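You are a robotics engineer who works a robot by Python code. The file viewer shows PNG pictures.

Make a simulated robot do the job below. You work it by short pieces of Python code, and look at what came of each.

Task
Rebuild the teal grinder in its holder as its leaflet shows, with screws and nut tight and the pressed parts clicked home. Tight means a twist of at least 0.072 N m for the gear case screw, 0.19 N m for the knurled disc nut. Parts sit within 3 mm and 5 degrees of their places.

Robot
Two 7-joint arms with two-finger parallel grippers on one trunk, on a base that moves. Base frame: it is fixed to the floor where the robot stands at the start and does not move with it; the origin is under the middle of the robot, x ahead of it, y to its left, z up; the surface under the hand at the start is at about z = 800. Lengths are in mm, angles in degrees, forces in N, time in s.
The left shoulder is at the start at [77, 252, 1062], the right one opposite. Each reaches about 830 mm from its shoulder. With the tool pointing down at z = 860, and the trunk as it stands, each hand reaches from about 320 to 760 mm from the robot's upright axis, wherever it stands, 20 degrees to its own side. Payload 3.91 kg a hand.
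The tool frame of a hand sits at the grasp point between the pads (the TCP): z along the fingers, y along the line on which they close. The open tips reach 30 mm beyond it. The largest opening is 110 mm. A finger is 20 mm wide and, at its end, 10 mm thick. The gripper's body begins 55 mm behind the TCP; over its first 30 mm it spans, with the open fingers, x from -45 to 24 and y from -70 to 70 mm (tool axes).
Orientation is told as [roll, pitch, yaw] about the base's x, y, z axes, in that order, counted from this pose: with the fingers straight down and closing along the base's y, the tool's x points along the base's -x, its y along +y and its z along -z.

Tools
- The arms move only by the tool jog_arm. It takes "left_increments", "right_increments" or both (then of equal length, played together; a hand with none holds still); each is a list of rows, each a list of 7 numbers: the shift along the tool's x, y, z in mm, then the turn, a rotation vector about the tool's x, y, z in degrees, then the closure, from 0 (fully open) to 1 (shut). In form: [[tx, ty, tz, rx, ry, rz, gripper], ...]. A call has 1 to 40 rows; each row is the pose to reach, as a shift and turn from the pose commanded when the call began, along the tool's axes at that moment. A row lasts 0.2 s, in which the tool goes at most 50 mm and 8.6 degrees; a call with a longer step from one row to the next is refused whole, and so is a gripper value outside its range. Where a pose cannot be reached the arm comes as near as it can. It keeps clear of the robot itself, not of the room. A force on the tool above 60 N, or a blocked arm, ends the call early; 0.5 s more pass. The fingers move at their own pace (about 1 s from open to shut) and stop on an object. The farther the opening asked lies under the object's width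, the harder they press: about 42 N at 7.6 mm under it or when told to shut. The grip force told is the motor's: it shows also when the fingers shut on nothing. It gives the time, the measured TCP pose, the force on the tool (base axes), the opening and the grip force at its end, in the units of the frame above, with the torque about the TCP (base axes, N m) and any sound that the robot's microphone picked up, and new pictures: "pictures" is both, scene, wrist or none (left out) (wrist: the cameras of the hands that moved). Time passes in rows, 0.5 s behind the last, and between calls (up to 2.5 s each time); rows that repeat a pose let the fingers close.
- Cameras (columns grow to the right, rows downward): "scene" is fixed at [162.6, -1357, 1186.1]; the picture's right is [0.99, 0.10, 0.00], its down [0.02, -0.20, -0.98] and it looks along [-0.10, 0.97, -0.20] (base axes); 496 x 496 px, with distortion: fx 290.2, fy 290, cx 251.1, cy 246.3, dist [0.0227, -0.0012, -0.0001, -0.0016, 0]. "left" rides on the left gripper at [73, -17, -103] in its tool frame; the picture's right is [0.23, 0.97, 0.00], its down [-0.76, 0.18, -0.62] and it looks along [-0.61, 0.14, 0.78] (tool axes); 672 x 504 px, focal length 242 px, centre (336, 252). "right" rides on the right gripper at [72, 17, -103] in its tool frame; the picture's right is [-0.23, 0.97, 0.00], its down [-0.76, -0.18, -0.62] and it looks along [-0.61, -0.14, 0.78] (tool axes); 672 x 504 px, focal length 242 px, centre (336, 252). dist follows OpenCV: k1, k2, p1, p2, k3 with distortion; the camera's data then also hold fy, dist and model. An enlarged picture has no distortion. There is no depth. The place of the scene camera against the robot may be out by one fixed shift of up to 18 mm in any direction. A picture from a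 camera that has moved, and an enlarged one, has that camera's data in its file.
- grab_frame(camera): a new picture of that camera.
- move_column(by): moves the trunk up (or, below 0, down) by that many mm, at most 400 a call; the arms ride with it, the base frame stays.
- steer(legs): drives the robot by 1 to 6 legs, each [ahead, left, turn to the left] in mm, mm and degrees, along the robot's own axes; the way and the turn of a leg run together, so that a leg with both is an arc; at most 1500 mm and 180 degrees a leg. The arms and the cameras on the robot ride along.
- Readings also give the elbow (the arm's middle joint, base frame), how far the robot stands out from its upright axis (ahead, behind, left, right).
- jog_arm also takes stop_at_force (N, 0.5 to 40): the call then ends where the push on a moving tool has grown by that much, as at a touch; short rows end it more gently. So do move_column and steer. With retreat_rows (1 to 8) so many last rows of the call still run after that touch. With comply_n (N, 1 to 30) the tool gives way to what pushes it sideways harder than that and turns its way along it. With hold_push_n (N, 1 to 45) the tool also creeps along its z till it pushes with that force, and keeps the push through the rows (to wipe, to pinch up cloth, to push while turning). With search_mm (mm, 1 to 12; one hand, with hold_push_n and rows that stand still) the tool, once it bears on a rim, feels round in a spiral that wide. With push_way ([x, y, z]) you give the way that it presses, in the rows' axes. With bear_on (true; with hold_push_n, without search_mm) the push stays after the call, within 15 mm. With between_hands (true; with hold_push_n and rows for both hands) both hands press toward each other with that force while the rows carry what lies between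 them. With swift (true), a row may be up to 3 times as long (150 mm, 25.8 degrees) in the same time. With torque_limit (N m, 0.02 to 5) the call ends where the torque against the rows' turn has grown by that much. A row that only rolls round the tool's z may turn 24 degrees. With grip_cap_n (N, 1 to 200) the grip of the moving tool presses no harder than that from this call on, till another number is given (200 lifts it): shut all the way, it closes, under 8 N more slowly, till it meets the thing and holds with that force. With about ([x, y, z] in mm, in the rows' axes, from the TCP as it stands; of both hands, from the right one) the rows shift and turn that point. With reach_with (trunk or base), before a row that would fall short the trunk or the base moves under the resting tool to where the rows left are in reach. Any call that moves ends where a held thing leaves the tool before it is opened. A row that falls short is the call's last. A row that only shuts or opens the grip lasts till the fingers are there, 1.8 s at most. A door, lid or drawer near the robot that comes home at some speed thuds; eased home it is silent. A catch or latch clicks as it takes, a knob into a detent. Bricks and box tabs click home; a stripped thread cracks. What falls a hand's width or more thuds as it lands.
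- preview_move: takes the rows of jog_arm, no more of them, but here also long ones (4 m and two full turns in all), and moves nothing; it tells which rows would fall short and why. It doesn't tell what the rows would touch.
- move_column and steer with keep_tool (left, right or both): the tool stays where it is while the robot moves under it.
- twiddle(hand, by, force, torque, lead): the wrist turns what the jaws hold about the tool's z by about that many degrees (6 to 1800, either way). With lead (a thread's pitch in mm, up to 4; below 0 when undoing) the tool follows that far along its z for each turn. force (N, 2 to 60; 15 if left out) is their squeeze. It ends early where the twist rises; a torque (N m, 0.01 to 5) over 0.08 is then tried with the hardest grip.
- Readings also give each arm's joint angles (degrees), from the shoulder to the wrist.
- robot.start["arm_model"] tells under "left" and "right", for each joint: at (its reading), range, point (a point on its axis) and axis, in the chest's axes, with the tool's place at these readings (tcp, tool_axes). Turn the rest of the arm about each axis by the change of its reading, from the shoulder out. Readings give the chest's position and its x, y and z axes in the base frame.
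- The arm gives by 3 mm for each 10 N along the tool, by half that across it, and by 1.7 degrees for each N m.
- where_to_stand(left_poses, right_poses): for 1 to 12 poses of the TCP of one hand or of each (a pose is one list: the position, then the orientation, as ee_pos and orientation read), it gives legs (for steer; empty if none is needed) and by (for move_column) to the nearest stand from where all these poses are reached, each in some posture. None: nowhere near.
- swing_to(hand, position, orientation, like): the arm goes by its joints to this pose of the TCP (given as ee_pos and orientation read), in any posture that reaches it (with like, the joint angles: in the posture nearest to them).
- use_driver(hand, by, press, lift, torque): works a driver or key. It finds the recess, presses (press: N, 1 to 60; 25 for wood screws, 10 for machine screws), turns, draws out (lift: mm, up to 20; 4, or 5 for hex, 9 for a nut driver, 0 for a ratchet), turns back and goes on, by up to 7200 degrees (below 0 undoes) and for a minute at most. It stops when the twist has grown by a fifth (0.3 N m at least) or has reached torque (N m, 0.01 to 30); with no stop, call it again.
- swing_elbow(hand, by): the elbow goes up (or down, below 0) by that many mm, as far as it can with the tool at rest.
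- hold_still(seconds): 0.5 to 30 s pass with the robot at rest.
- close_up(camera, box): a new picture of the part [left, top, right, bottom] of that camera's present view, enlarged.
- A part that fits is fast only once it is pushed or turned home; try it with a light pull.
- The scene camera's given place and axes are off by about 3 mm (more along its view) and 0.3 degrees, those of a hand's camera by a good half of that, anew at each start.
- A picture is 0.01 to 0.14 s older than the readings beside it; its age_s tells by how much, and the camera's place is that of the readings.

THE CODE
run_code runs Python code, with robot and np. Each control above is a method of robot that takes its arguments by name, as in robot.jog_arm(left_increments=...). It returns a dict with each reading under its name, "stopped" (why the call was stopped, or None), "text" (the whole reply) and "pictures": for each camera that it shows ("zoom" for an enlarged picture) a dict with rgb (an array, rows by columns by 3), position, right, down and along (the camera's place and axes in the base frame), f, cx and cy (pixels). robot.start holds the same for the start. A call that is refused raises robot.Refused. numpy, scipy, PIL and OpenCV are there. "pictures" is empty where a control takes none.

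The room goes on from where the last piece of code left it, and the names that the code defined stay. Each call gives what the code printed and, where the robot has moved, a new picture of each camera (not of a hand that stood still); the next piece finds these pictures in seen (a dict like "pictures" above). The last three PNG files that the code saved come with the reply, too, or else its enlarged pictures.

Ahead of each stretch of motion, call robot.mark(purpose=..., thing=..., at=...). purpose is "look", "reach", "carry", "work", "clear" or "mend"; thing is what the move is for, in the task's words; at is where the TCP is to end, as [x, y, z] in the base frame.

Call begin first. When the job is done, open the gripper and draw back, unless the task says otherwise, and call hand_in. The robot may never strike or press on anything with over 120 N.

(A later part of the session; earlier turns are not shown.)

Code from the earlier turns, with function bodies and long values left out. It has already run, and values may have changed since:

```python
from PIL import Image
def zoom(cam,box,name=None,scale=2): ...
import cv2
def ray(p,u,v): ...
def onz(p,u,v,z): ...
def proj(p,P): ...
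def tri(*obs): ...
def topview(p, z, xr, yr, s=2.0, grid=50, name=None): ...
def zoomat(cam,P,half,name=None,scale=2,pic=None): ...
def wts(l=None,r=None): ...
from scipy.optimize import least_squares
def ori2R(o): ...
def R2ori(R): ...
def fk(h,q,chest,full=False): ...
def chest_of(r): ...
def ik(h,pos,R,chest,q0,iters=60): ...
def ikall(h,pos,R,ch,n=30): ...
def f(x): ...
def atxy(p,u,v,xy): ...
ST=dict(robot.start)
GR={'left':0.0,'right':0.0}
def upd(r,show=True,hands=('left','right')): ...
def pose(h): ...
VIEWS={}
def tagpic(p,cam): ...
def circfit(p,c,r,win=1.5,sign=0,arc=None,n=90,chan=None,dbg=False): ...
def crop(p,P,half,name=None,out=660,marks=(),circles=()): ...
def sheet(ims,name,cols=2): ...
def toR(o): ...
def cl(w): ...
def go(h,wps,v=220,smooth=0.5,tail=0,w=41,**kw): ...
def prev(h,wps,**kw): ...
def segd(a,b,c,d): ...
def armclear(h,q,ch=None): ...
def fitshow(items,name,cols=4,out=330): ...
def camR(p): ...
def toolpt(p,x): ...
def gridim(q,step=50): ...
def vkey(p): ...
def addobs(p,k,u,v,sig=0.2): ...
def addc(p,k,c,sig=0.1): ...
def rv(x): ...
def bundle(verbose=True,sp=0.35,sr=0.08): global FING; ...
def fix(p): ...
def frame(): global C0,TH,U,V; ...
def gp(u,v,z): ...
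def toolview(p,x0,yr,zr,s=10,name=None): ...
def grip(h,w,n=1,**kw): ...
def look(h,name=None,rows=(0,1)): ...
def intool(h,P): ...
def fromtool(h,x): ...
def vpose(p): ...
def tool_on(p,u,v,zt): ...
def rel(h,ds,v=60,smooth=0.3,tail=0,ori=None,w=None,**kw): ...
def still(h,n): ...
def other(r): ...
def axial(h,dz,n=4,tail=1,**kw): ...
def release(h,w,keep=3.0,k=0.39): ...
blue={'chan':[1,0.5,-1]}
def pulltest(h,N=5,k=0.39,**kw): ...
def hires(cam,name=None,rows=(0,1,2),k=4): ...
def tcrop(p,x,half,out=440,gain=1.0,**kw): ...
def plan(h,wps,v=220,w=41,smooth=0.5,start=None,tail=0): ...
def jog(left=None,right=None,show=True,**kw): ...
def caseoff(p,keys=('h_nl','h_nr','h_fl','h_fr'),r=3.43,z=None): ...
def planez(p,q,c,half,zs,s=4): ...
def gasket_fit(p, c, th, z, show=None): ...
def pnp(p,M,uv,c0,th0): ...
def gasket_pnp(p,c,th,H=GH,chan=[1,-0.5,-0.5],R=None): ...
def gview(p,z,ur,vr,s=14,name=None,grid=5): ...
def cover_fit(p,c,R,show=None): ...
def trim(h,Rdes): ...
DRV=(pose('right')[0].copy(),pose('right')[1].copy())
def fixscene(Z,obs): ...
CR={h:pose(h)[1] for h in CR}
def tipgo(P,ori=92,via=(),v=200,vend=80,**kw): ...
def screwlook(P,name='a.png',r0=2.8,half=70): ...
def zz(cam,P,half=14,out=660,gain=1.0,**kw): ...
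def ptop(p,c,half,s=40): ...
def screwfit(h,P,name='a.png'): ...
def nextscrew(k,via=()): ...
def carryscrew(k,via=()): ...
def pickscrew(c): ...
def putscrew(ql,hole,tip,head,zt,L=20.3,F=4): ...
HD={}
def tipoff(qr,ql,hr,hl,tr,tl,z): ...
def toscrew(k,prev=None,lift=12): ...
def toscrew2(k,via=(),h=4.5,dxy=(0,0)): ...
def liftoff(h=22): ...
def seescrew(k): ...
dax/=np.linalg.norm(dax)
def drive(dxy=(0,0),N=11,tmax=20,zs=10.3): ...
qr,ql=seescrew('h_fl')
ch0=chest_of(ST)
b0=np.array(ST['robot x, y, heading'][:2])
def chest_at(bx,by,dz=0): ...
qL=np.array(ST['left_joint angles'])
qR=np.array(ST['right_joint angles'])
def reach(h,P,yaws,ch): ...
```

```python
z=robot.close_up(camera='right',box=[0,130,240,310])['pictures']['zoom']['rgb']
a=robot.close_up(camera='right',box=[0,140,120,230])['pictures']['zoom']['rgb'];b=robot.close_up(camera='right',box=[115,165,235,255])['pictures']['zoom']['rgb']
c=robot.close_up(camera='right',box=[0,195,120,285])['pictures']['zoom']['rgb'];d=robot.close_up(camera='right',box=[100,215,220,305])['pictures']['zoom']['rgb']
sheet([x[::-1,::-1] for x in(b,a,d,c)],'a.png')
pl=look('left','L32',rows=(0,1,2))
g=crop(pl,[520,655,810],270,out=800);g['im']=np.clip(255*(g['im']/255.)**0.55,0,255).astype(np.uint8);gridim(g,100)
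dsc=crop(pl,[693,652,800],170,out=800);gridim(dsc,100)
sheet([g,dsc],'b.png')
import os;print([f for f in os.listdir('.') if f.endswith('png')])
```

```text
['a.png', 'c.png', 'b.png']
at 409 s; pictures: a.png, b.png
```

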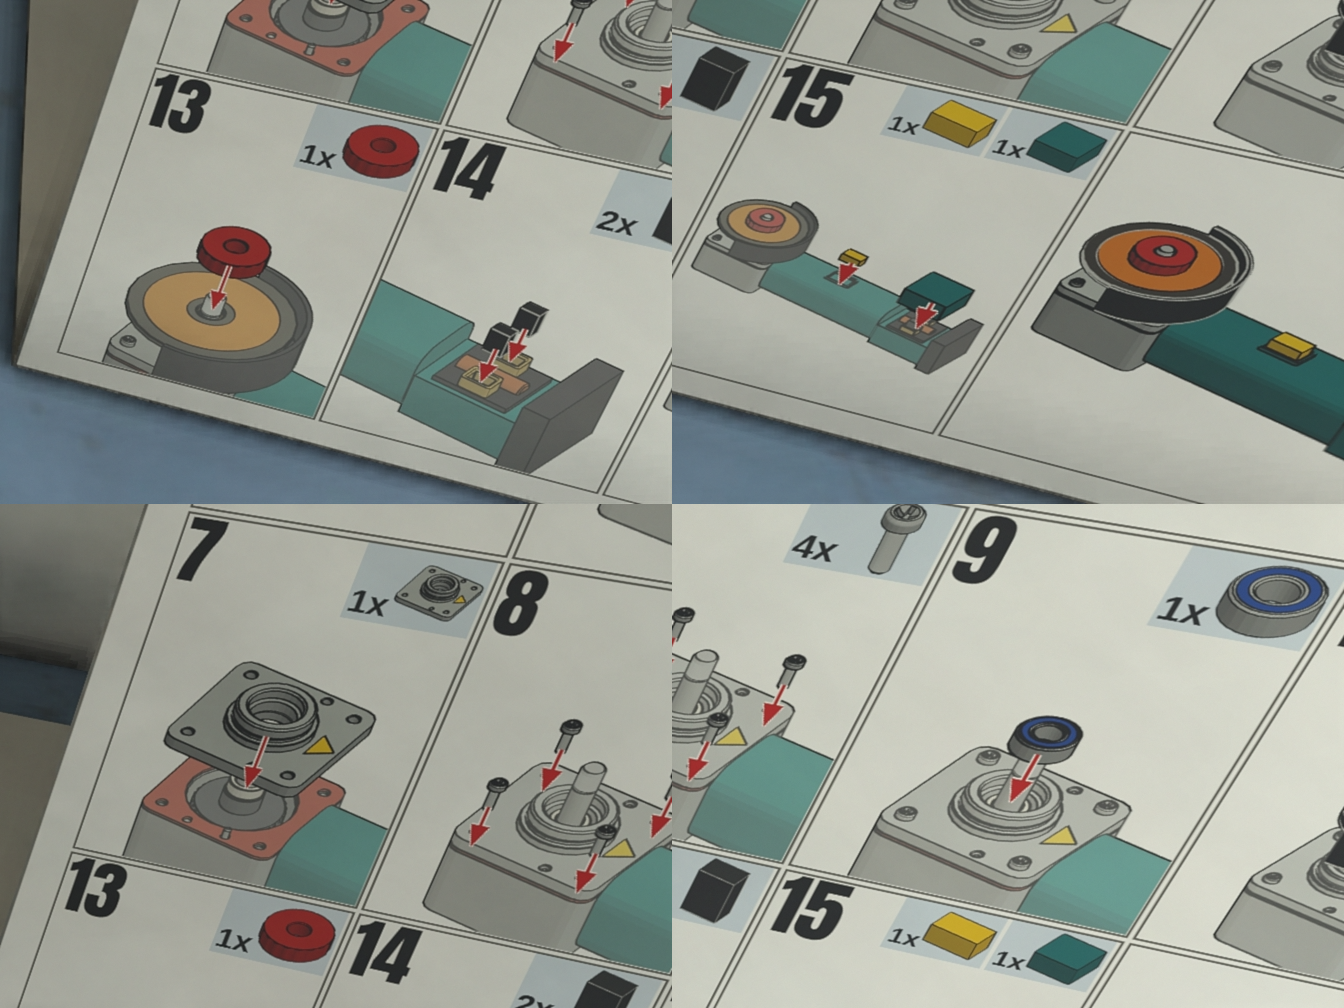

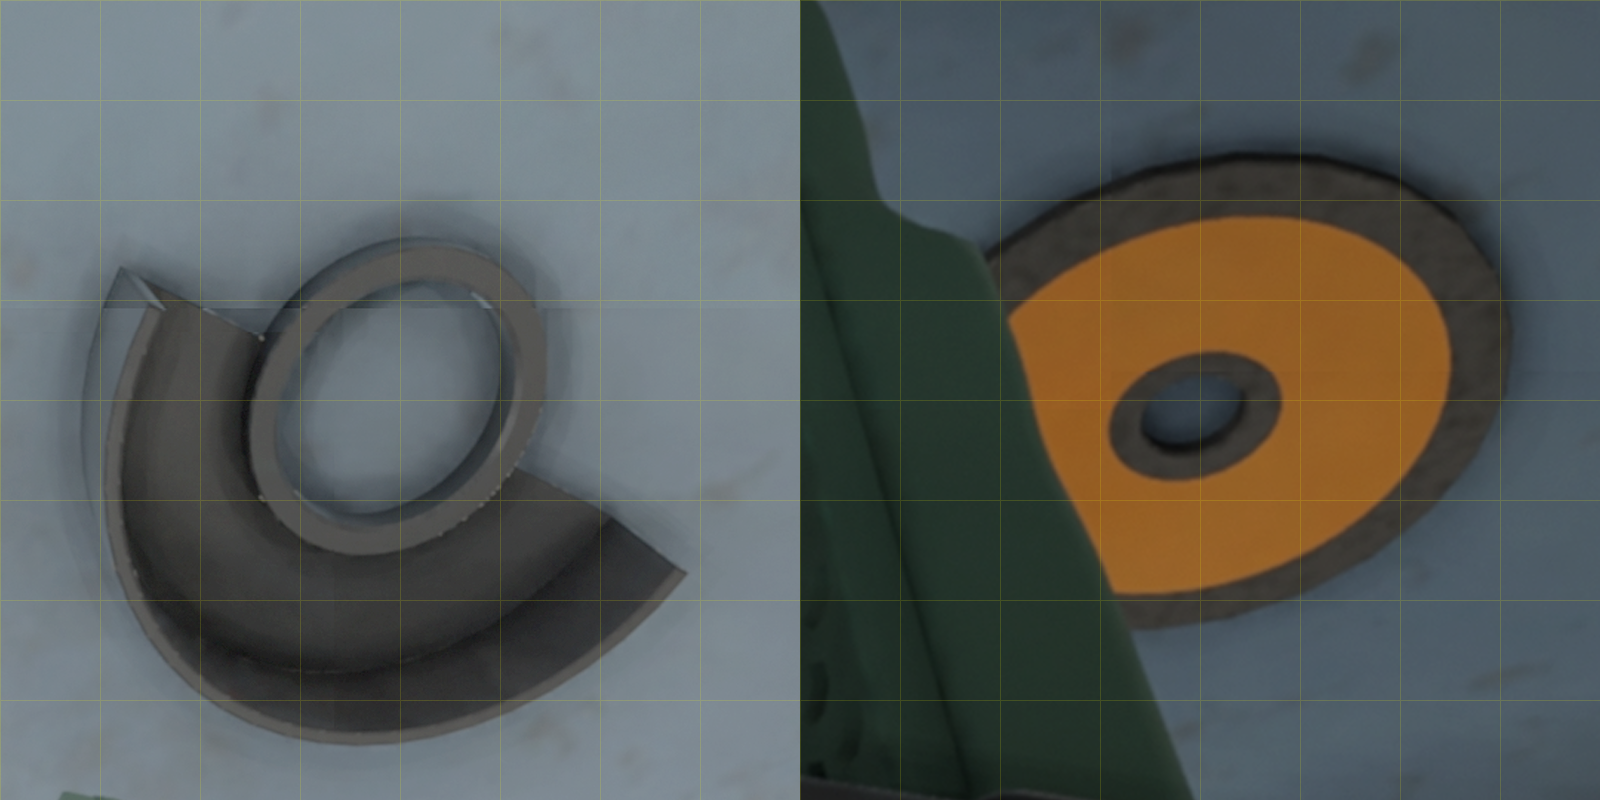

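```python
def gam(q,g=0.55): q['im']=np.clip(255*(q['im']/255.)**g,0,255).astype(np.uint8);return q
pr=look('right','R17',rows=(0,1))
g2=gam(crop(pr,[520,655,810],150,out=800));gridim(g2,100)
# floor-level features from the left view
A=onz(g,121,268,798.8);print('outer base corner A',A)
for z in(801,802): print('inner floor corner B',z,onz(g,612,517,z),'floor-ring joints',onz(g,262,338,z),onz(g,518,468,z))
print('wall top at A',atxy(g,152,308,A[:2]))
sheet([g,g2],'b.png')
for z in(800.5,801.5):
    print('orange',circfit(pl,[693,652,z],36,win=4,arc=(-10,190),chan=(-1,0,1)), 'ring',circfit(pl,[693,652,z],13,win=3,chan=(1,0,-1)),'hole',circfit(pl,[693,652,z],7,win=3,chan=(1,0,-1)),'rim',circfit(pl,[693,652,z],45,win=4,arc=(0,110),chan=(-1,0,1)))
```

```text
outer base corner A [487.6504119  609.83811544 798.8       ]
inner floor corner B 801 [556.35069543 697.93885611 801.        ] floor-ring joints [505.390864   633.17678703 801.        ] [541.73414641 679.58913944 801.        ]
inner floor corner B 802 [555.9001211  697.50927959 802.        ] floor-ring joints [505.11601986 632.97053643 802.        ] [541.33397587 679.2228402  802.        ]
wall top at A [487.7 609.8 832.1]
orange (array([696.25934635, 650.86143734, 800.5       ]), np.float64(40.562841194560946), 0.05130947089449635) ring (array([696.22722781, 650.93329397, 800.5       ]), np.float64(13.922347962537529), 0.04407818004642028) hole (array([694.49397302, 650.2578306 , 800.5       ]), np.float64(7.423885056142738), 0.35314213380395254) rim (array([696.30552533, 650.90417867, 800.5       ]), np.float64(40.52128615606357), 0.04276256057981704)
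orange (array([695.32101547, 650.56691058, 801.5       ]), np.float64(40.43691094406237), 0.040534249985837364) ring (array([695.29754371, 650.66507312, 801.5       ]), np.float64(13.873202898524523), 0.040887179423706496) hole (array([693.55091334, 649.99393377, 801.5       ]), np.float64(7.407251431005008), 0.34353597720969037) rim (array([695.35009143, 650.59498252, 801.5       ]), np.float64(40.41821064545163), 0.029287149227105402)
at 409 s; pictures: b.png
```

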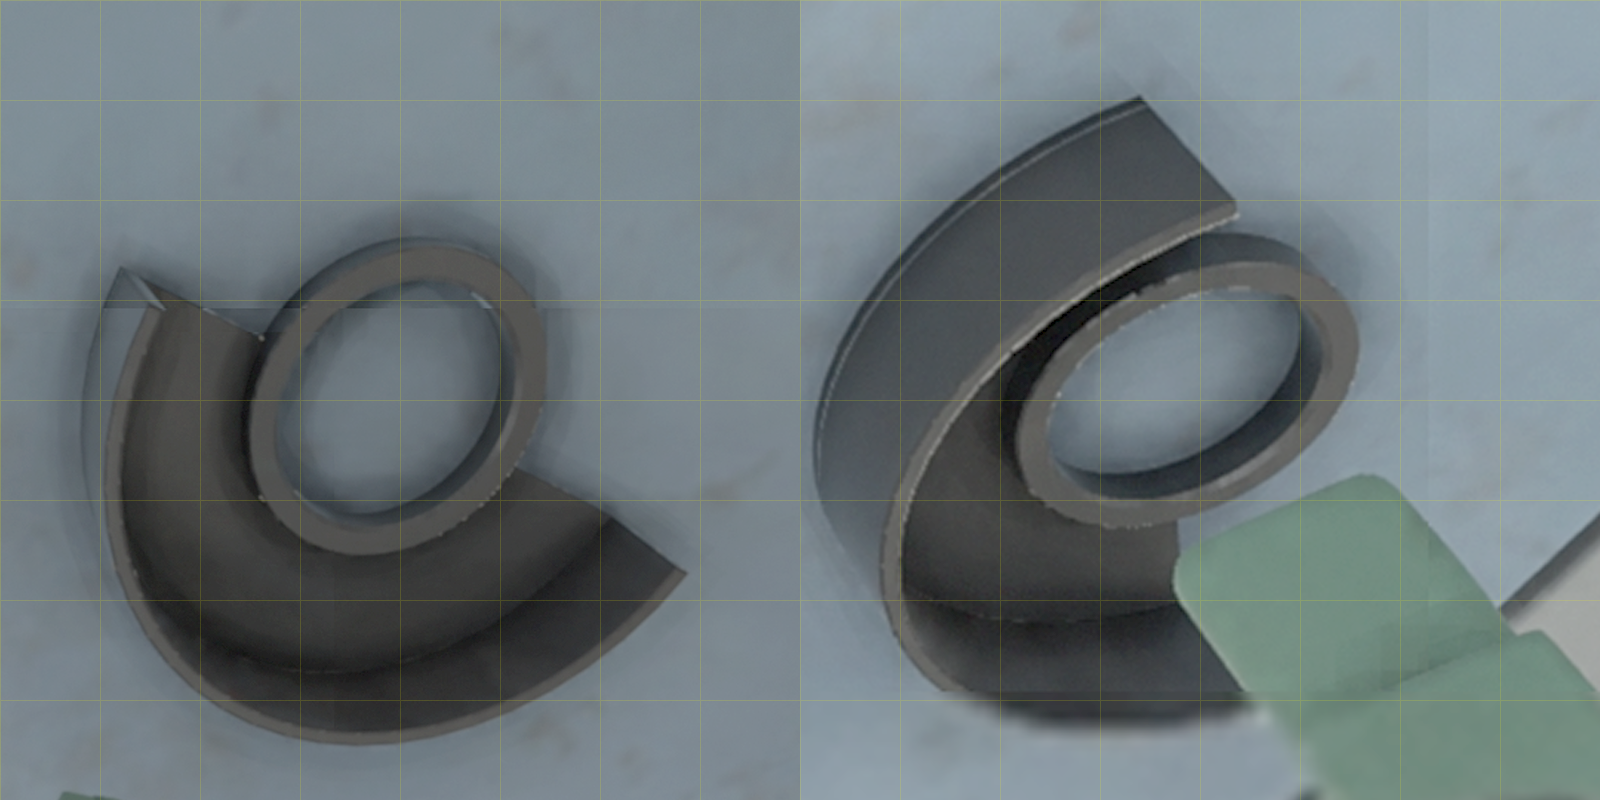

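```python
def pts_circle(q,pts,z):
    P=np.array([onz(q,u,v,z)[:2] for u,v in pts]);s=least_squares(lambda x:np.linalg.norm(P-x[:2],axis=1)-x[2],[*P.mean(0),20]);return s.x.round(2),np.abs(s.fun).max().round(2)
print('wall top corner A',tri((g,148,308),(g2,437,205)),'base A',tri((g,121,268),(g2,340,97)))
ringin_l=[(274,450),(300,350),(400,286),(480,293),(516,380),(490,455),(420,515),(365,527),(300,503)]
ringout_l=[(250,440),(290,320),(400,247),(500,262),(547,370),(510,478),(440,535),(365,554),(280,520)]
ringin_r=[(247,450),(300,350),(400,294),(480,291),(524,345),(490,420),(420,475),(330,499),(270,487)]
ringout_r=[(216,450),(270,345),(400,270),(500,268),(559,345),(520,430),(420,505),(330,527),(250,508)]
for z in(806,808,810):
    print(z,pts_circle(g,ringin_l,z),pts_circle(g,ringout_l,z),pts_circle(g2,ringin_r,z),pts_circle(g2,ringout_r,z))
wall_l=[(148,308),(108,450),(120,570),(200,695),(360,745),(520,708),(620,637),(686,573)]
for z in(826,828,830,832):print(z,pts_circle(g,wall_l,z),onz(g,686,573,z),onz(g,148,308,z))
print('disc rim',pts_circle(dsc,[(186,258),(330,175),(470,160),(600,187),(710,330),(665,475),(560,565),(340,630)],801.3))
print('disc base edge',pts_circle(dsc,[(186,254),(330,168),(470,151),(600,180)],798.8))
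print('hole',pts_circle(dsc,[(341,420),(360,385),(405,371),(445,398),(425,438),(375,453)],801.3))
```

```text
wall top corner A (array([487.26, 609.15, 831.86]), [0.31, 0.31]) base A (array([487.23, 609.76, 799.22]), [0.33, 0.33])
806 (array([522.82, 654.9 ,  21.91]), np.float64(0.77)) (array([522.8 , 655.61,  27.28]), np.float64(0.48)) (array([522.09, 656.03,  21.46]), np.float64(1.18)) (array([522.32, 656.87,  26.87]), np.float64(0.49))
808 (array([522.14, 654.33,  21.75]), np.float64(0.77)) (array([522.12, 655.03,  27.09]), np.float64(0.48)) (array([521.52, 654.04,  21.33]), np.float64(1.18)) (array([521.75, 654.87,  26.72]), np.float64(0.48))
810 (array([521.46, 653.76,  21.6 ]), np.float64(0.76)) (array([521.44, 654.45,  26.9 ]), np.float64(0.47)) (array([520.96, 652.04,  21.21]), np.float64(1.17)) (array([521.18, 652.87,  26.56]), np.float64(0.48))
826 (array([524.11, 655.81,  57.43]), np.float64(0.59)) [559.45067735 701.22478893 826.        ] [488.97586278 609.98179067 826.        ]
828 (array([523.36, 655.19,  57.  ]), np.float64(0.58)) [558.4411141  700.25977985 828.        ] [488.49820691 609.70543646 828.        ]
830 (array([522.62, 654.56,  56.56]), np.float64(0.58)) [557.43155085 699.29477077 830.        ] [488.02055103 609.42908224 830.        ]
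832 (array([521.88, 653.94,  56.13]), np.float64(0.57)) [556.4219876  698.32976169 832.        ] [487.54289516 609.15272803 832.        ]
disc rim (array([694.63, 649.84,  50.68]), np.float64(0.93))
disc base edge (array([691.07, 650.36,  47.09]), np.float64(0.45))
hole (array([694.22, 650.4 ,   8.66]), np.float64(0.35))
at 409 s; pictures: none, as the robot has not moved
```

```python
GUARD=dict(c=np.array([521.9,654.4]),dir=-37.8);DISC=np.array([694.8,650.4])
TIP=np.array([10.0,-0.2,169.2]);dax=TIP-[0,0,10];dax/=np.linalg.norm(dax)
robot.mark(purpose='carry',thing='electric driver',at=[572,-47,975])
p=pose('right')[0]
go('right',[(p+[4,-2,20],None),(p+[22,-25,38],None)],v=120,smooth=0.4,show=True)
r=upd(robot.steer(legs=[[28,-210,0]]));print(r['robot x, y, heading'])
for h in('left','right'):CR[h]=pose(h)[1]
pr=look('right','R18',rows=(0,1,2))
Image.fromarray(cv2.resize(pr['rgb'],(1344,1008),interpolation=cv2.INTER_AREA)).save('a.png')
```

```text
t=410.2 stopped=None
 right [515.4, 321.4, 1097.8] [0.1, -3.2, 40.9] F=[0.0, 0.1, -3.6] T=[0.0, -0.01, 0.02] w=42.5 gf=42.3 q=[124, 28, -75, 115, 103, -101, 49]
  right joints allow a turn about the tool's z of: [130.0, -220.0]
t=412.7 stopped=None
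 left [527.6, 353.5, 985.6] [-0.1, 0.0, -27.9] F=[0.6, 0.2, -0.4] T=[-0.05, 0.01, -0.01] w=41.8 gf=0.1 q=[112, 43, -83, 127, -88, 95, -124]
 right [543.3, 119.1, 1097.8] [0.1, -3.2, 40.9] F=[-0.6, 0.3, -2.4] T=[-0.01, 0.03, 0.02] w=41.9 gf=42.2 q=[124, 28, -76, 115, 103, -101, 49]
[145.7, 198.1, 0.1]
at 413 s; pictures: scene, right, left, a.png
```

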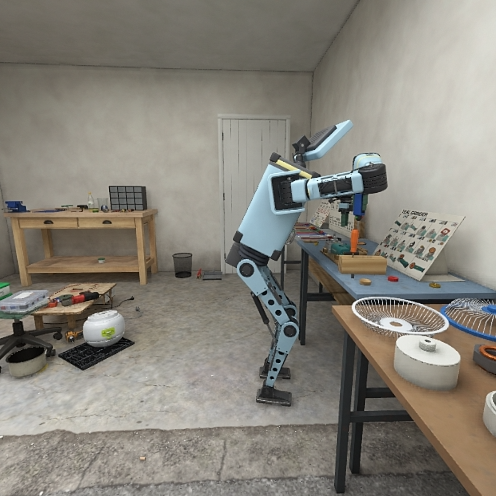

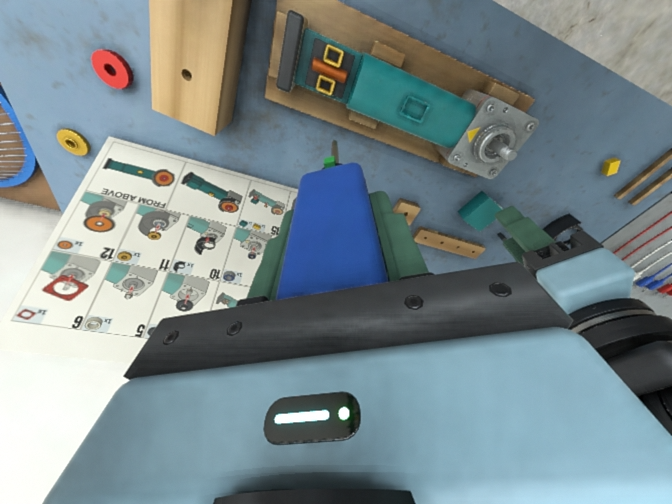

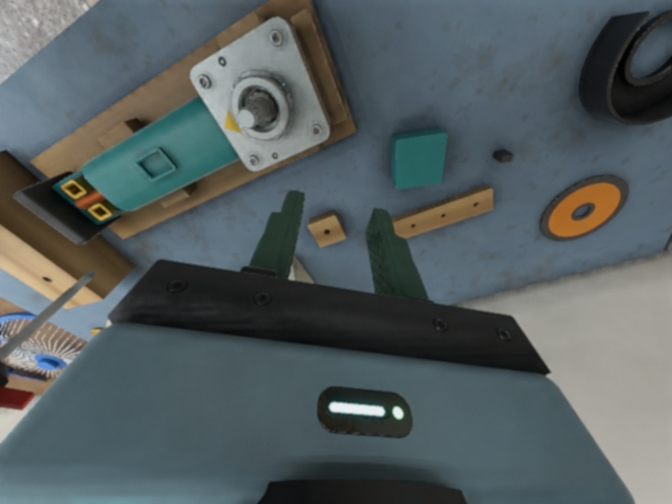

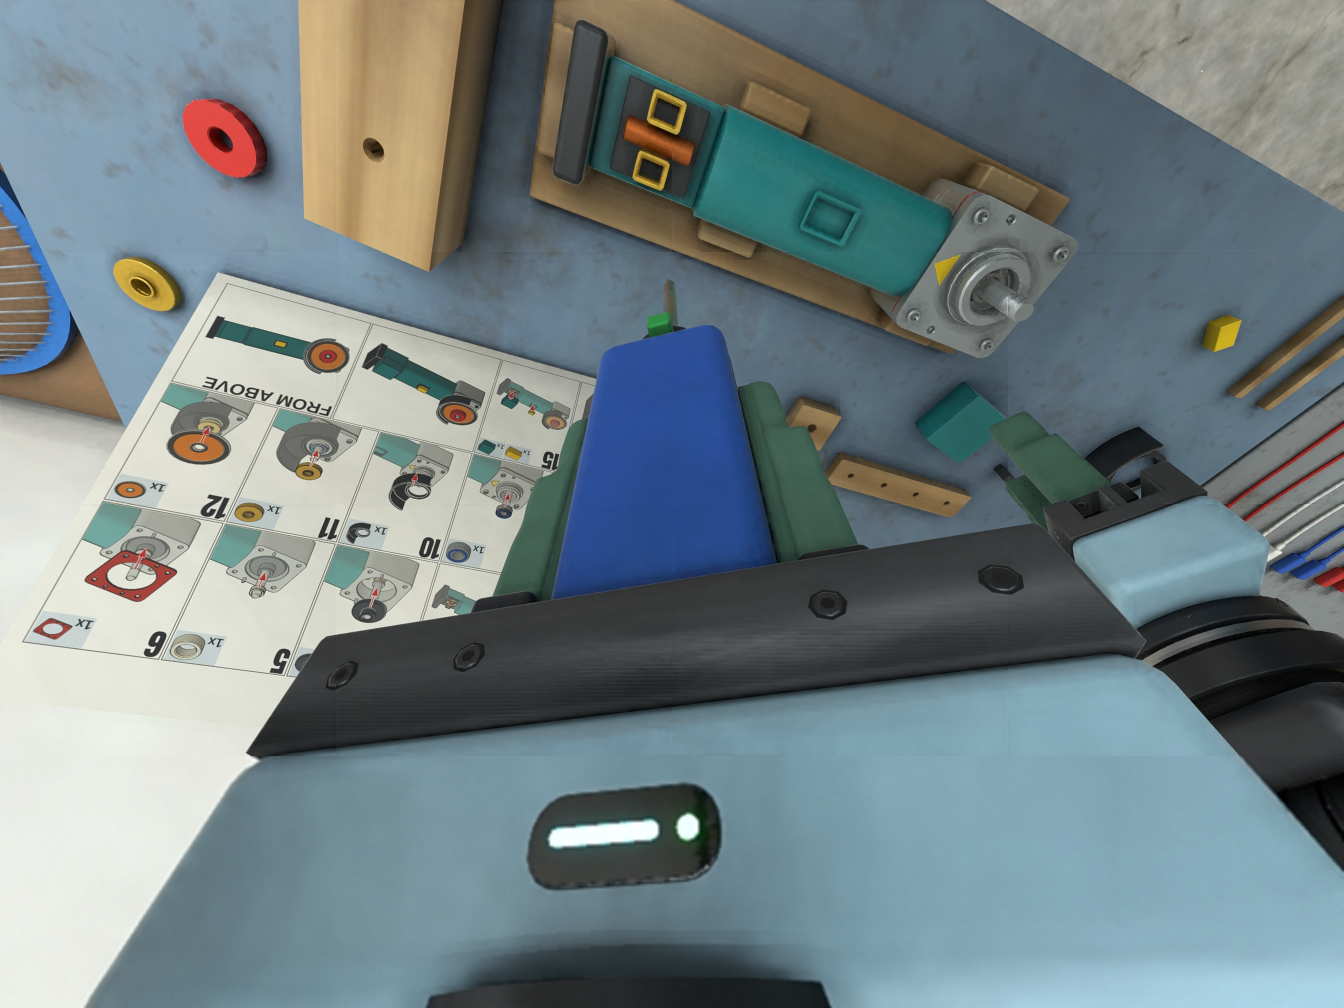

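```python
ims=[robot.close_up(camera='right',box=b)['pictures']['zoom']['rgb'][::-1,::-1] for b in([160,200,256,272],[75,185,185,268],[170,160,260,228],[92,135,192,210])]
sheet(ims,'a.png')
pl=look('left','L33',rows=(0,1))
items=[]
for p in(pr,pl):
    for k in HD: 
        s=HD[k].copy();s[2]=874.5;items.append((p,s,3.1,2.5,dict(sign=1)))
items+=[(pr,np.array([572.3,-47.3,869]),4.5,3.5,dict(sign=1)),(pr,np.array([630.3,-154,809.7]),20,4,dict(chan=(-1,0,1))),(pr,np.array([761.5,-212,805]),20,5,dict(chan=(-1,0,1))),(pl,np.array([467.3,310,886.5]),20.3,2,dict())]
res=fitshow(items,'b.png')
```

```text
0 [502.4 283.9 874.5] [501.25 283.91 874.5 ] 2.77 0.1
1 [432.2  336.04 874.5 ] [431.18 336.55 874.5 ] 2.5 0.11
2 [441.15 274.89 874.5 ] [439.82 275.06 874.5 ] 2.82 0.08
3 [493.53 344.98 874.5 ] [492.38 345.44 874.5 ] 2.71 0.08
4 [502.4 283.9 874.5] [502.26 283.83 874.5 ] 2.78 0.03
5 [432.2  336.04 874.5 ] [432.26 336.3  874.5 ] 2.82 0.03
6 [441.15 274.89 874.5 ] [441.01 275.02 874.5 ] 2.81 0.01
7 [493.53 344.98 874.5 ] [493.49 345.09 874.5 ] 2.81 0.02
8 [572.3 -47.3 869. ] [572.48 -46.44 869.  ] 5.4 0.04
9 [ 630.3 -154.   809.7] [ 630.07 -155.24  809.7 ] 19.67 0.06
10 [ 761.5 -212.   805. ] [ 760.87 -212.99  805.  ] 21.53 0.56
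11 [467.3 310.  886.5] [467.23 310.36 886.5 ] 19.65 0.03
at 413 s; pictures: a.png, b.png
```

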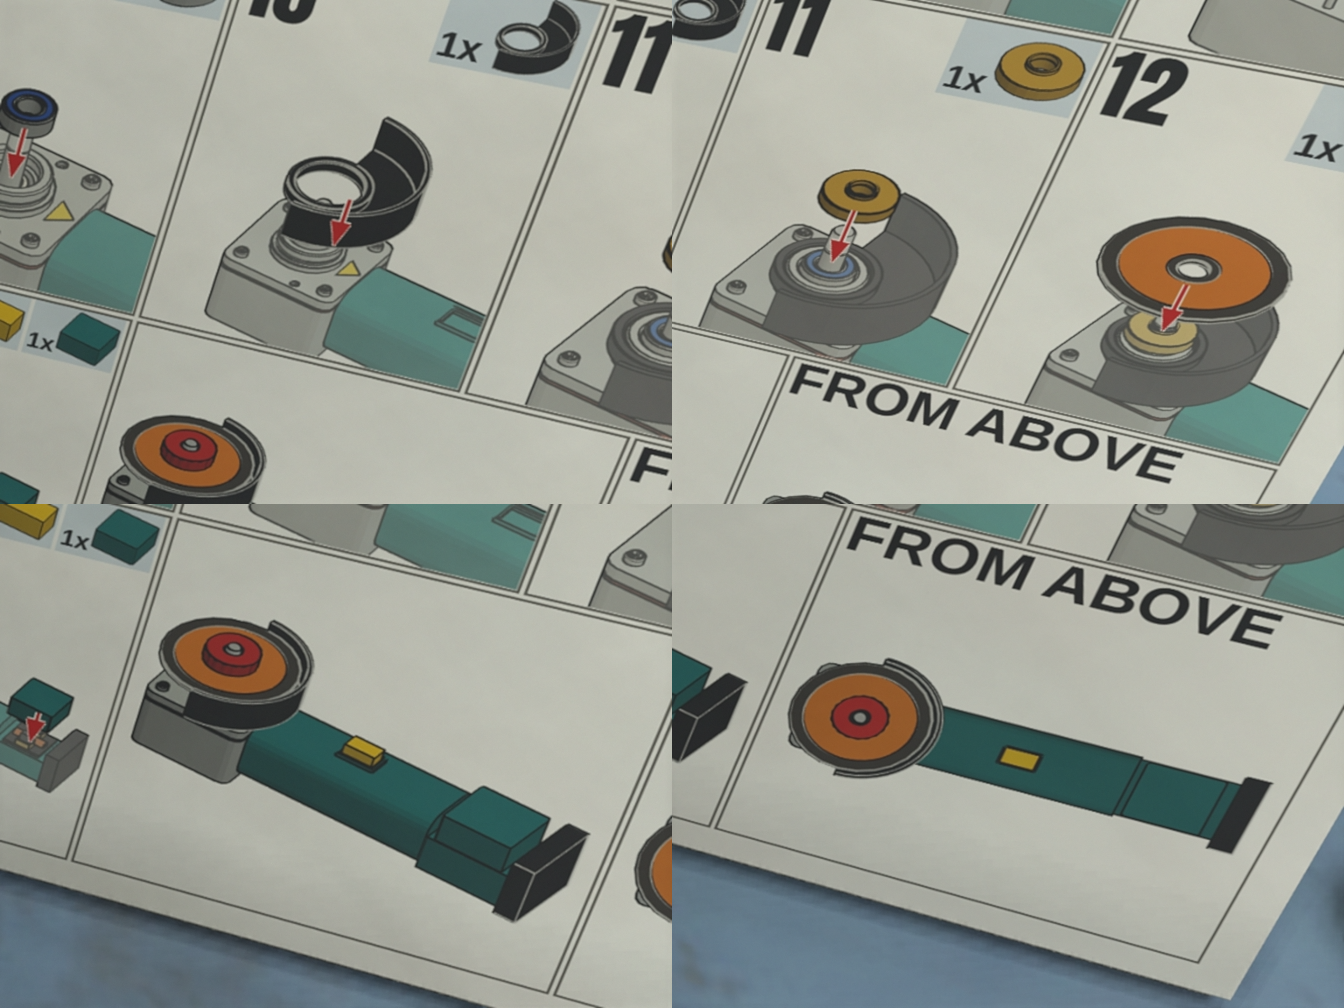

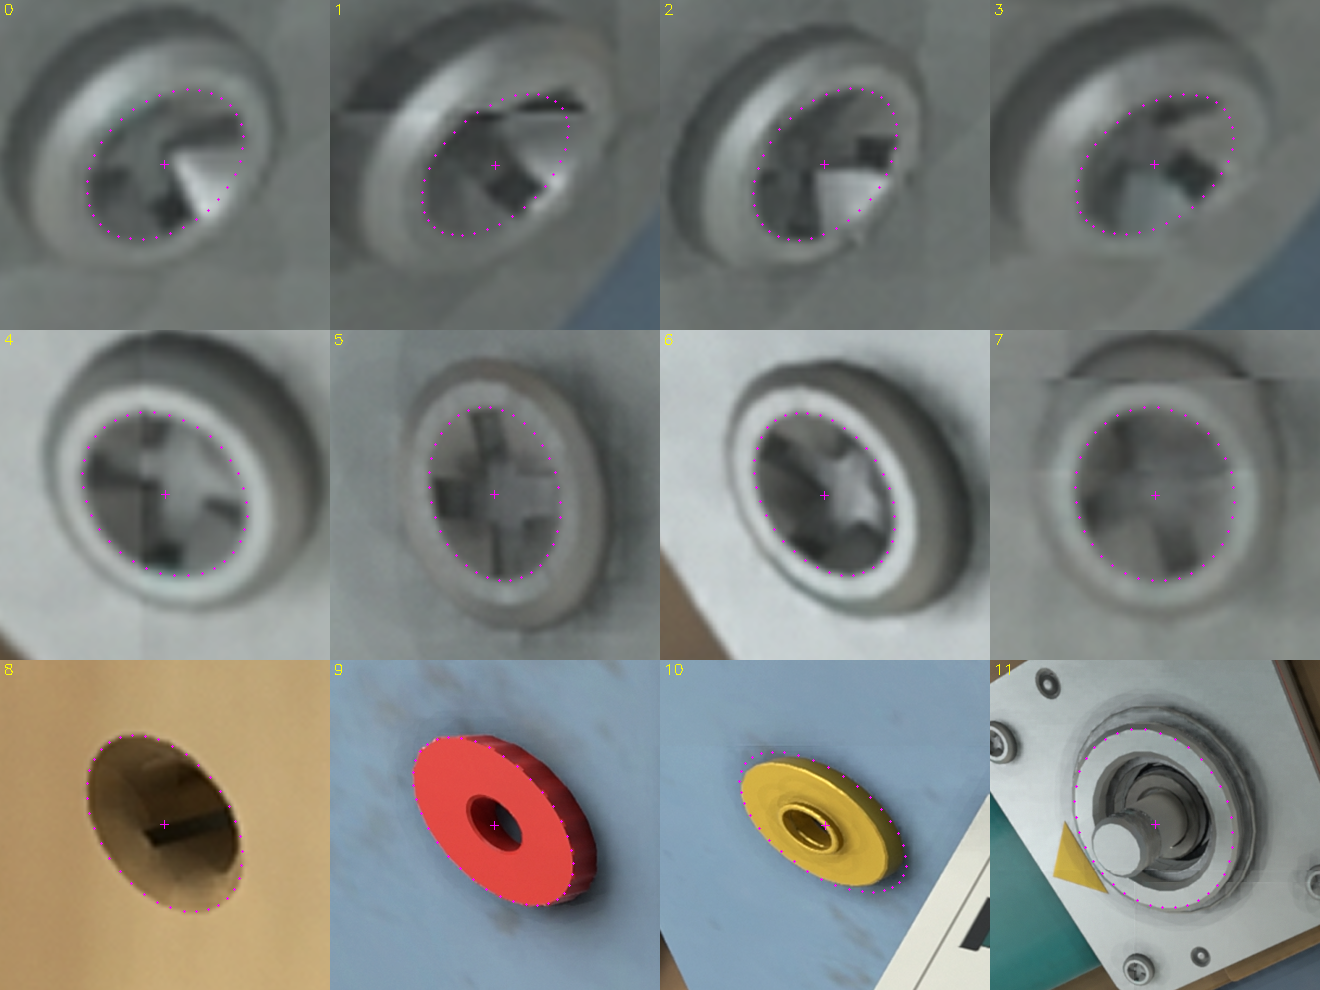

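```python
p=seen['left'];p=fix(tagpic(dict(p),'left'))
print(onz(p,450,300,798.8),onz(p,660,256,798.8))
q=VIEWS['L32'];print(onz(q,1030*2,575*2,798.8),onz(q,880*2,606*2,798.8))
for k,v in VIEWS.items():
    u=proj(v,np.array([808.5,342,809]));H,W=v['rgb'].shape[:2]
    if (np.array([808.5,342,809])-v['position'])@v['along']>0 and 0<u[0]<W and 0<u[1]<H*0.5: print(k,u.round(),v['position'].round())
zs=robot.close_up(camera='scene',box=[280,120,480,320])['pictures']['zoom'];Image.fromarray(zs['rgb']).save('a.png')
```

```text
[839.20416901 484.82732607 798.8       ] [813.76918669 796.86768964 798.8       ]
[807.91800604 795.06451931 798.8       ] [817.54579151 668.44072324 798.8       ]
R1 [1698. 1000.] [ 472.  237. 1196.]
L2 [724. 954.] [ 612.  110. 1095.]
L7 [321. 511.] [655. 242. 995.]
L21 [720. 882.] [679. 445. 983.]
L22 [641. 970.] [678. 444. 952.]
at 413 s; pictures: a.png
```

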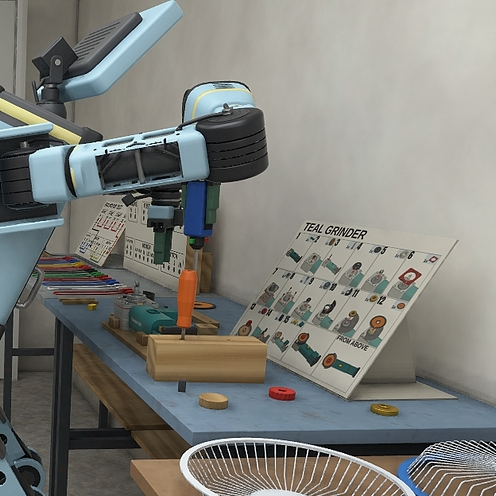

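```python
a=crop(VIEWS['L21'],[808.5,342,805],420,out=660);gridim(a,110);b=crop(VIEWS['L7'],[808.5,342,805],420,out=660);gridim(b,110)
c=crop(VIEWS['L22'],[808.5,342,805],110,out=660);gridim(c,110);d=crop(VIEWS['L7'],[808.5,342,805],110,out=660);gridim(d,110)
sheet([a,b,c,d],'a.png')
for k in('L21','L22','L7'):
    for z in(808.8,810):print(k,z,circfit(VIEWS[k],[808.5,342,z],11.9,win=2.5,chan=blue))
```

```text
Traceback (most recent call last):
  File "code148", line 5, in <module>
    for z in(808.8,810):print(k,z,circfit(VIEWS[k],[808.5,342,z],11.9,win=2.5,chan=blue))
                                  ~~~~~~~^^^^^^^^^^^^^^^^^^^^^^^^^^^^^^^^^^^^^^^^^^^^^^^
  File "code21", line 27, in circfit
    if chan is not None: g=g@np.array(chan,float)
                             ~~~~~~~~^^^^^^^^^^^^
TypeError: float() argument must be a string or a real number, not 'dict'
at 413 s; pictures: a.png
```

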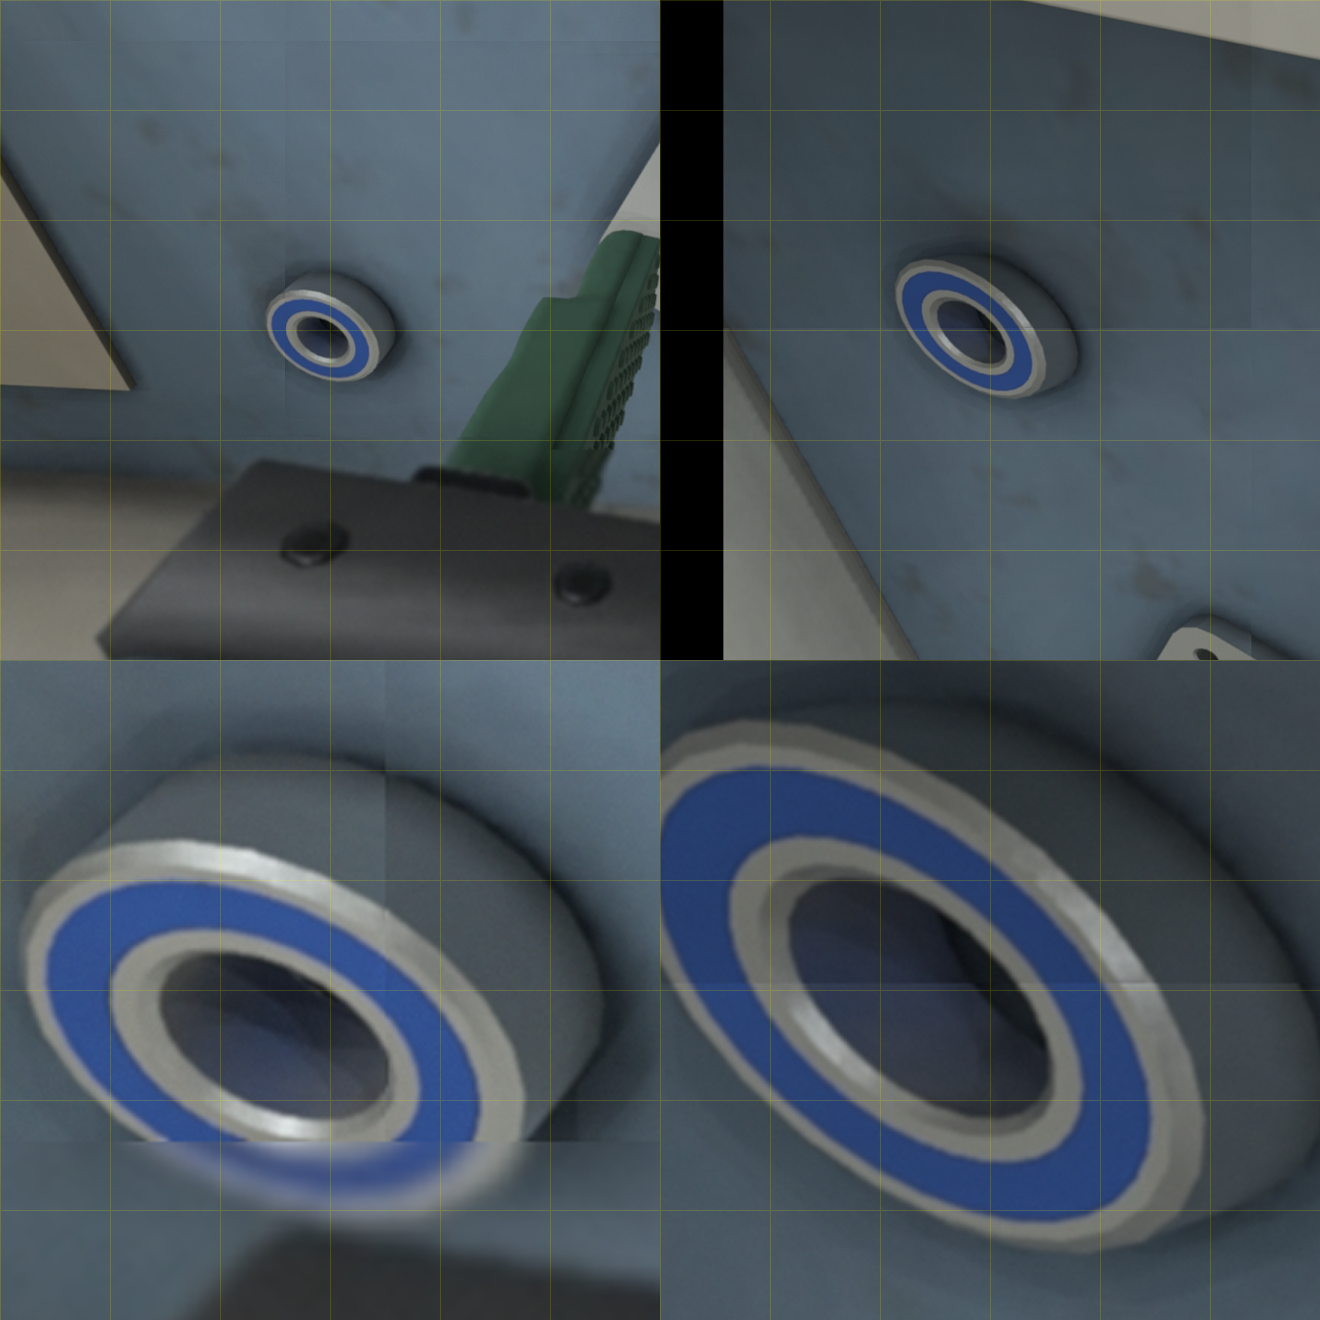

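```python
print(blue)
for k in('L21','L22','L7'):
    for z in(808.8,810):print(k,z,circfit(VIEWS[k],[808.5,342,z],11.9,win=2.5,**blue))
print('edge',onz(a,20,467,798.8),onz(a,230,480,798.8),onz(a,640,507,798.8))
print('edge b',onz(b,65,322,798.8),onz(b,255,655,798.8),'skirt?',onz(b,65,350,798.8))
print('leaflet foot',onz(a,133,389,799),onz(a,5,150,799))
e=crop(pr,[850,-150,830],500,out=660);gridim(e,110);f=crop(pl,[830,600,830],500,out=660);gridim(f,110);sheet([e,f],'a.png')
```

```text
{'chan': [1, 0.5, -1]}
L21 808.8 (array([809.46204652, 341.38210787, 808.8       ]), np.float64(11.971318564998143), 0.014321199515380231)
L21 810 (array([808.56180652, 342.0945491 , 810.        ]), np.float64(11.885532964338886), 0.004790124782987491)
L22 808.8 (array([810.48633729, 339.94527077, 808.8       ]), np.float64(12.036629134694447), 0.038425357523661996)
L22 810 (array([809.38002266, 340.81212726, 810.        ]), np.float64(11.935482775768829), 0.03432337863994142)
L7 808.8 (array([810.04059646, 342.6123495 , 808.8       ]), np.float64(12.023148660824315), 0.00559859440496524)
L7 810 (array([809.04487835, 341.96063498, 810.        ]), np.float64(11.944314231712521), 0.007180478707423282)
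edge [887.82762341 234.147891   798.8       ] [879.01524837 297.94716445 798.8       ] [861.81300397 427.91718301 798.8       ]
edge b [870.55772342 365.81880156 798.8       ] [856.78473403 459.7529871  798.8       ] skirt? [873.20486751 373.28625699 798.8       ]
leaflet foot [846.6930448  278.95676811 799.        ] [777.94364977 271.24436833 799.        ]
at 413 s; pictures: a.png
```

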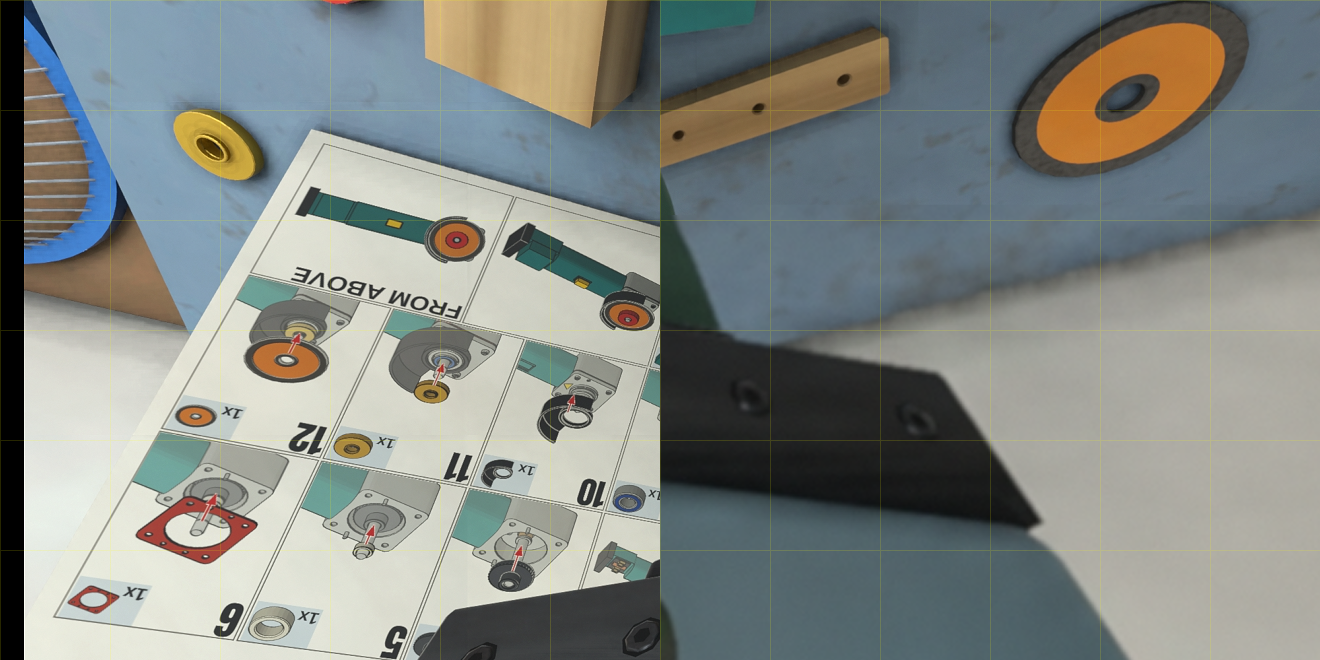

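```python
p=pl
def toolpt(p,u,v,x=None,z=None):
    t,R=vpose(p);o,d=ray(p,u,v);o=R.T@(o-t);d=R.T@d
    s=(z-o[2])/d[2] if z is not None else (x-o[0])/d[0];return (o+s*d).round(1)
for u,v in[(157,261),(511,316),(108,320),(549,373)]: print(toolpt(p,u*4,v*4,z=-55),toolpt(p,u*4,v*4,x=24))
ims=[]
for k in('L21','L22','R1','L2'):
    q=crop(VIEWS[k],[790,270,870],750,out=660);gridim(q,110);ims.append(q)
sheet(ims,'a.png')
g=crop(pr,[527,353,1050],450,out=800);Image.fromarray(g['im']).save('b.png')
```

```text
[ 22.2 -55.1 -55. ] [ 24.  -53.8 -56.7]
[ 22.8  53.7 -55. ] [ 24.   52.1 -56.1]
[ -9.9 -77.2 -55. ] [ 24.  -53.3 -74.8]
[ -8.5  96.4 -55. ] [ 24.   51.8 -74.3]
at 413 s; pictures: a.png, b.png
```

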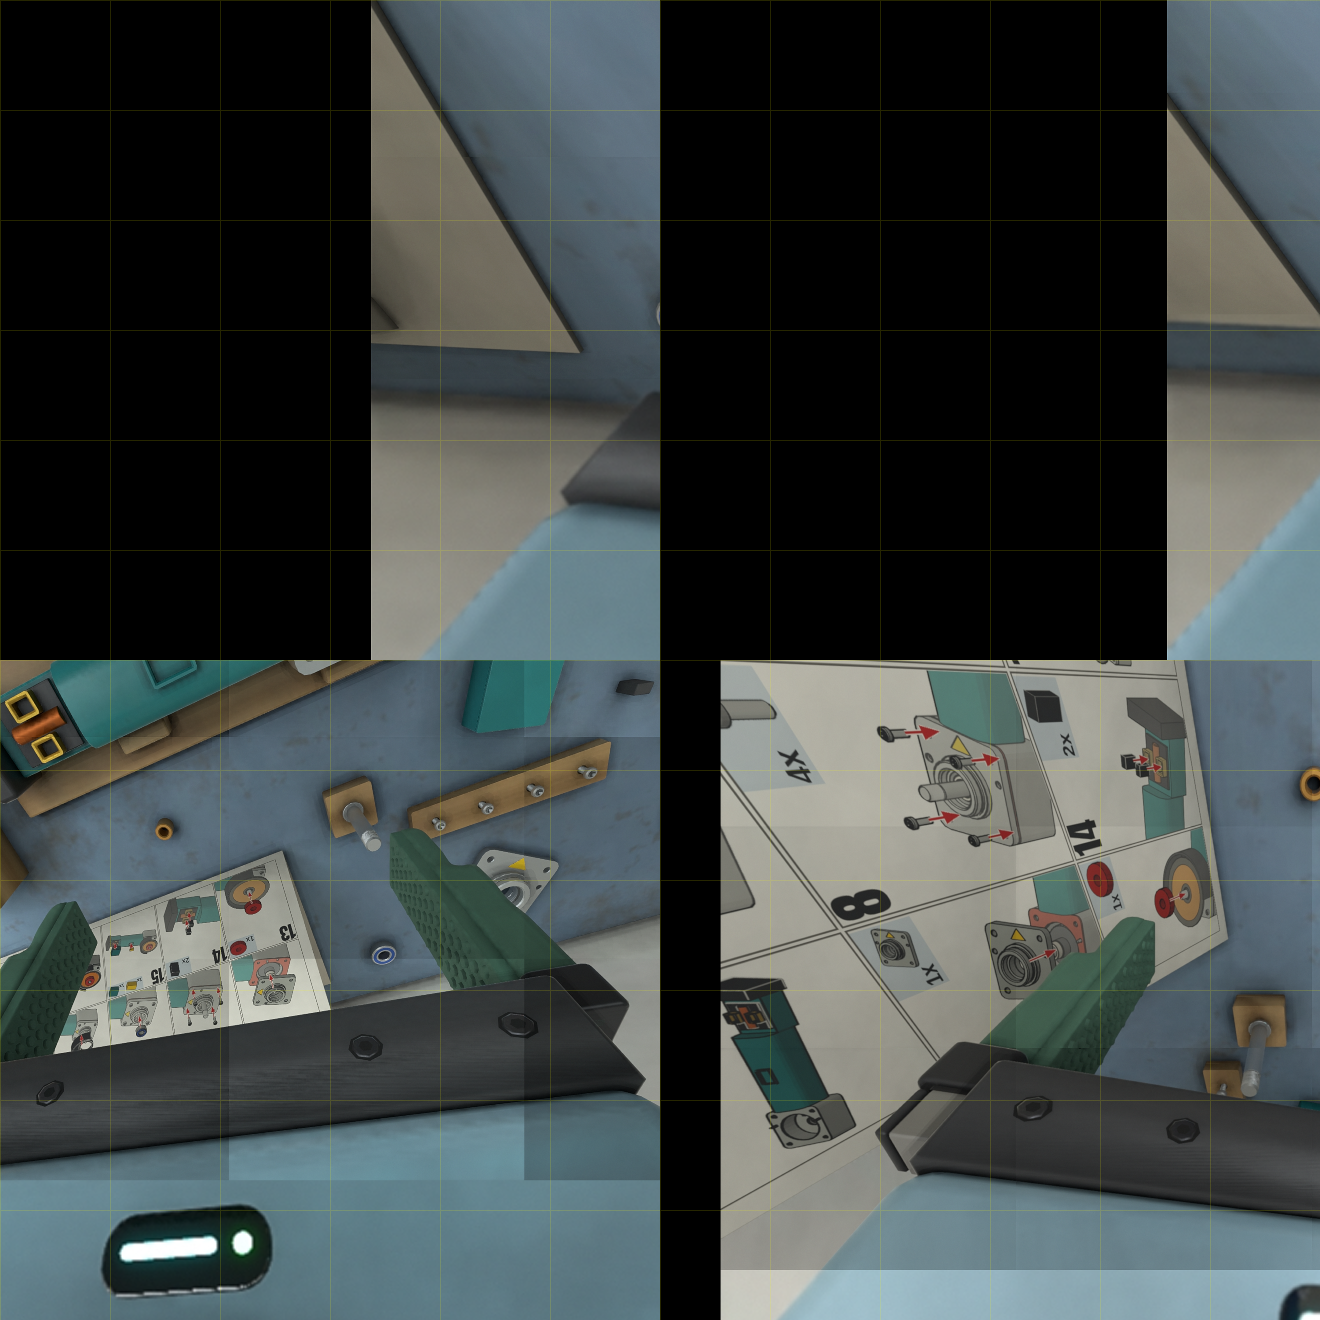

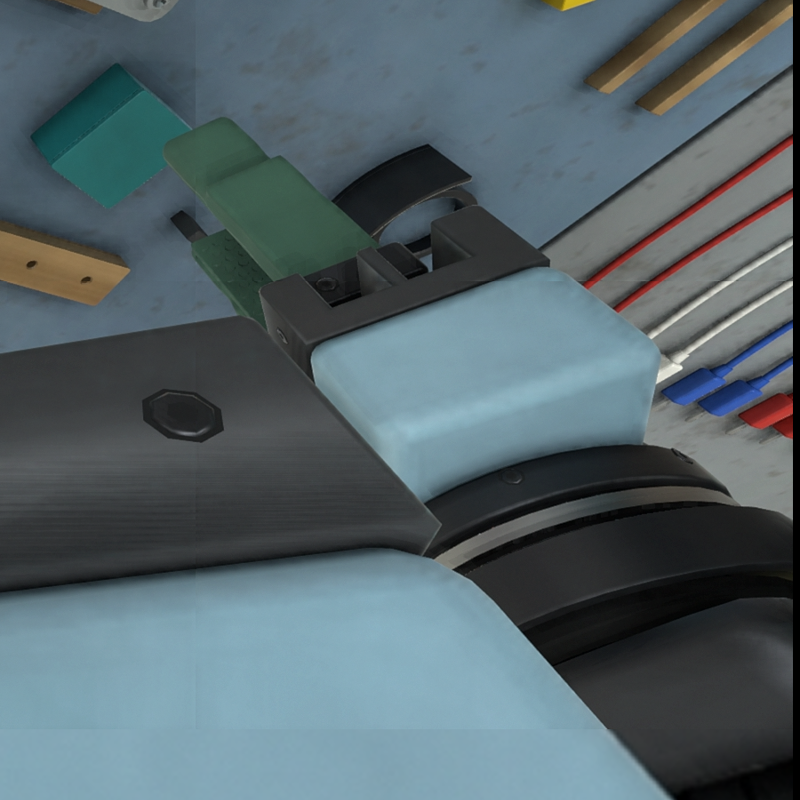

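```python
BRG=np.array([809.0,341.8,809.9]);HOLE=np.array([572.4,-46.8,869.])
RD=toR(92)@rv(np.degrees(np.cross(dax,[0,0,1])))
R1=toR(70)@rv(np.degrees(np.cross(dax,[0,0,1])))
rr=plan('right',[(np.array([563,10,925])-R1@TIP,R1),(HOLE+[0,0,35]-RD@TIP,RD),(HOLE+[0,0,12]-RD@TIP,RD,None,70)],v=170)
ll=plan('left',[([740,358,945],0,42),([806,344,895],7,42),([808.5,342,866],7,42,70)],v=200)
print(len(rr),len(ll));print(robot.preview_move(left_increments=ll+[ll[-1]]*(len(rr)-len(ll)),right_increments=rr+[rr[-1]]*(len(ll)-len(rr)))['text'])
print(reach('left',(809,342,831),(0,7,15),chest_of(ST)))
```

```text
11 13
every row is in reach
0:ok19 7:ok26 15:ok29
at 413 s; pictures: scene
```

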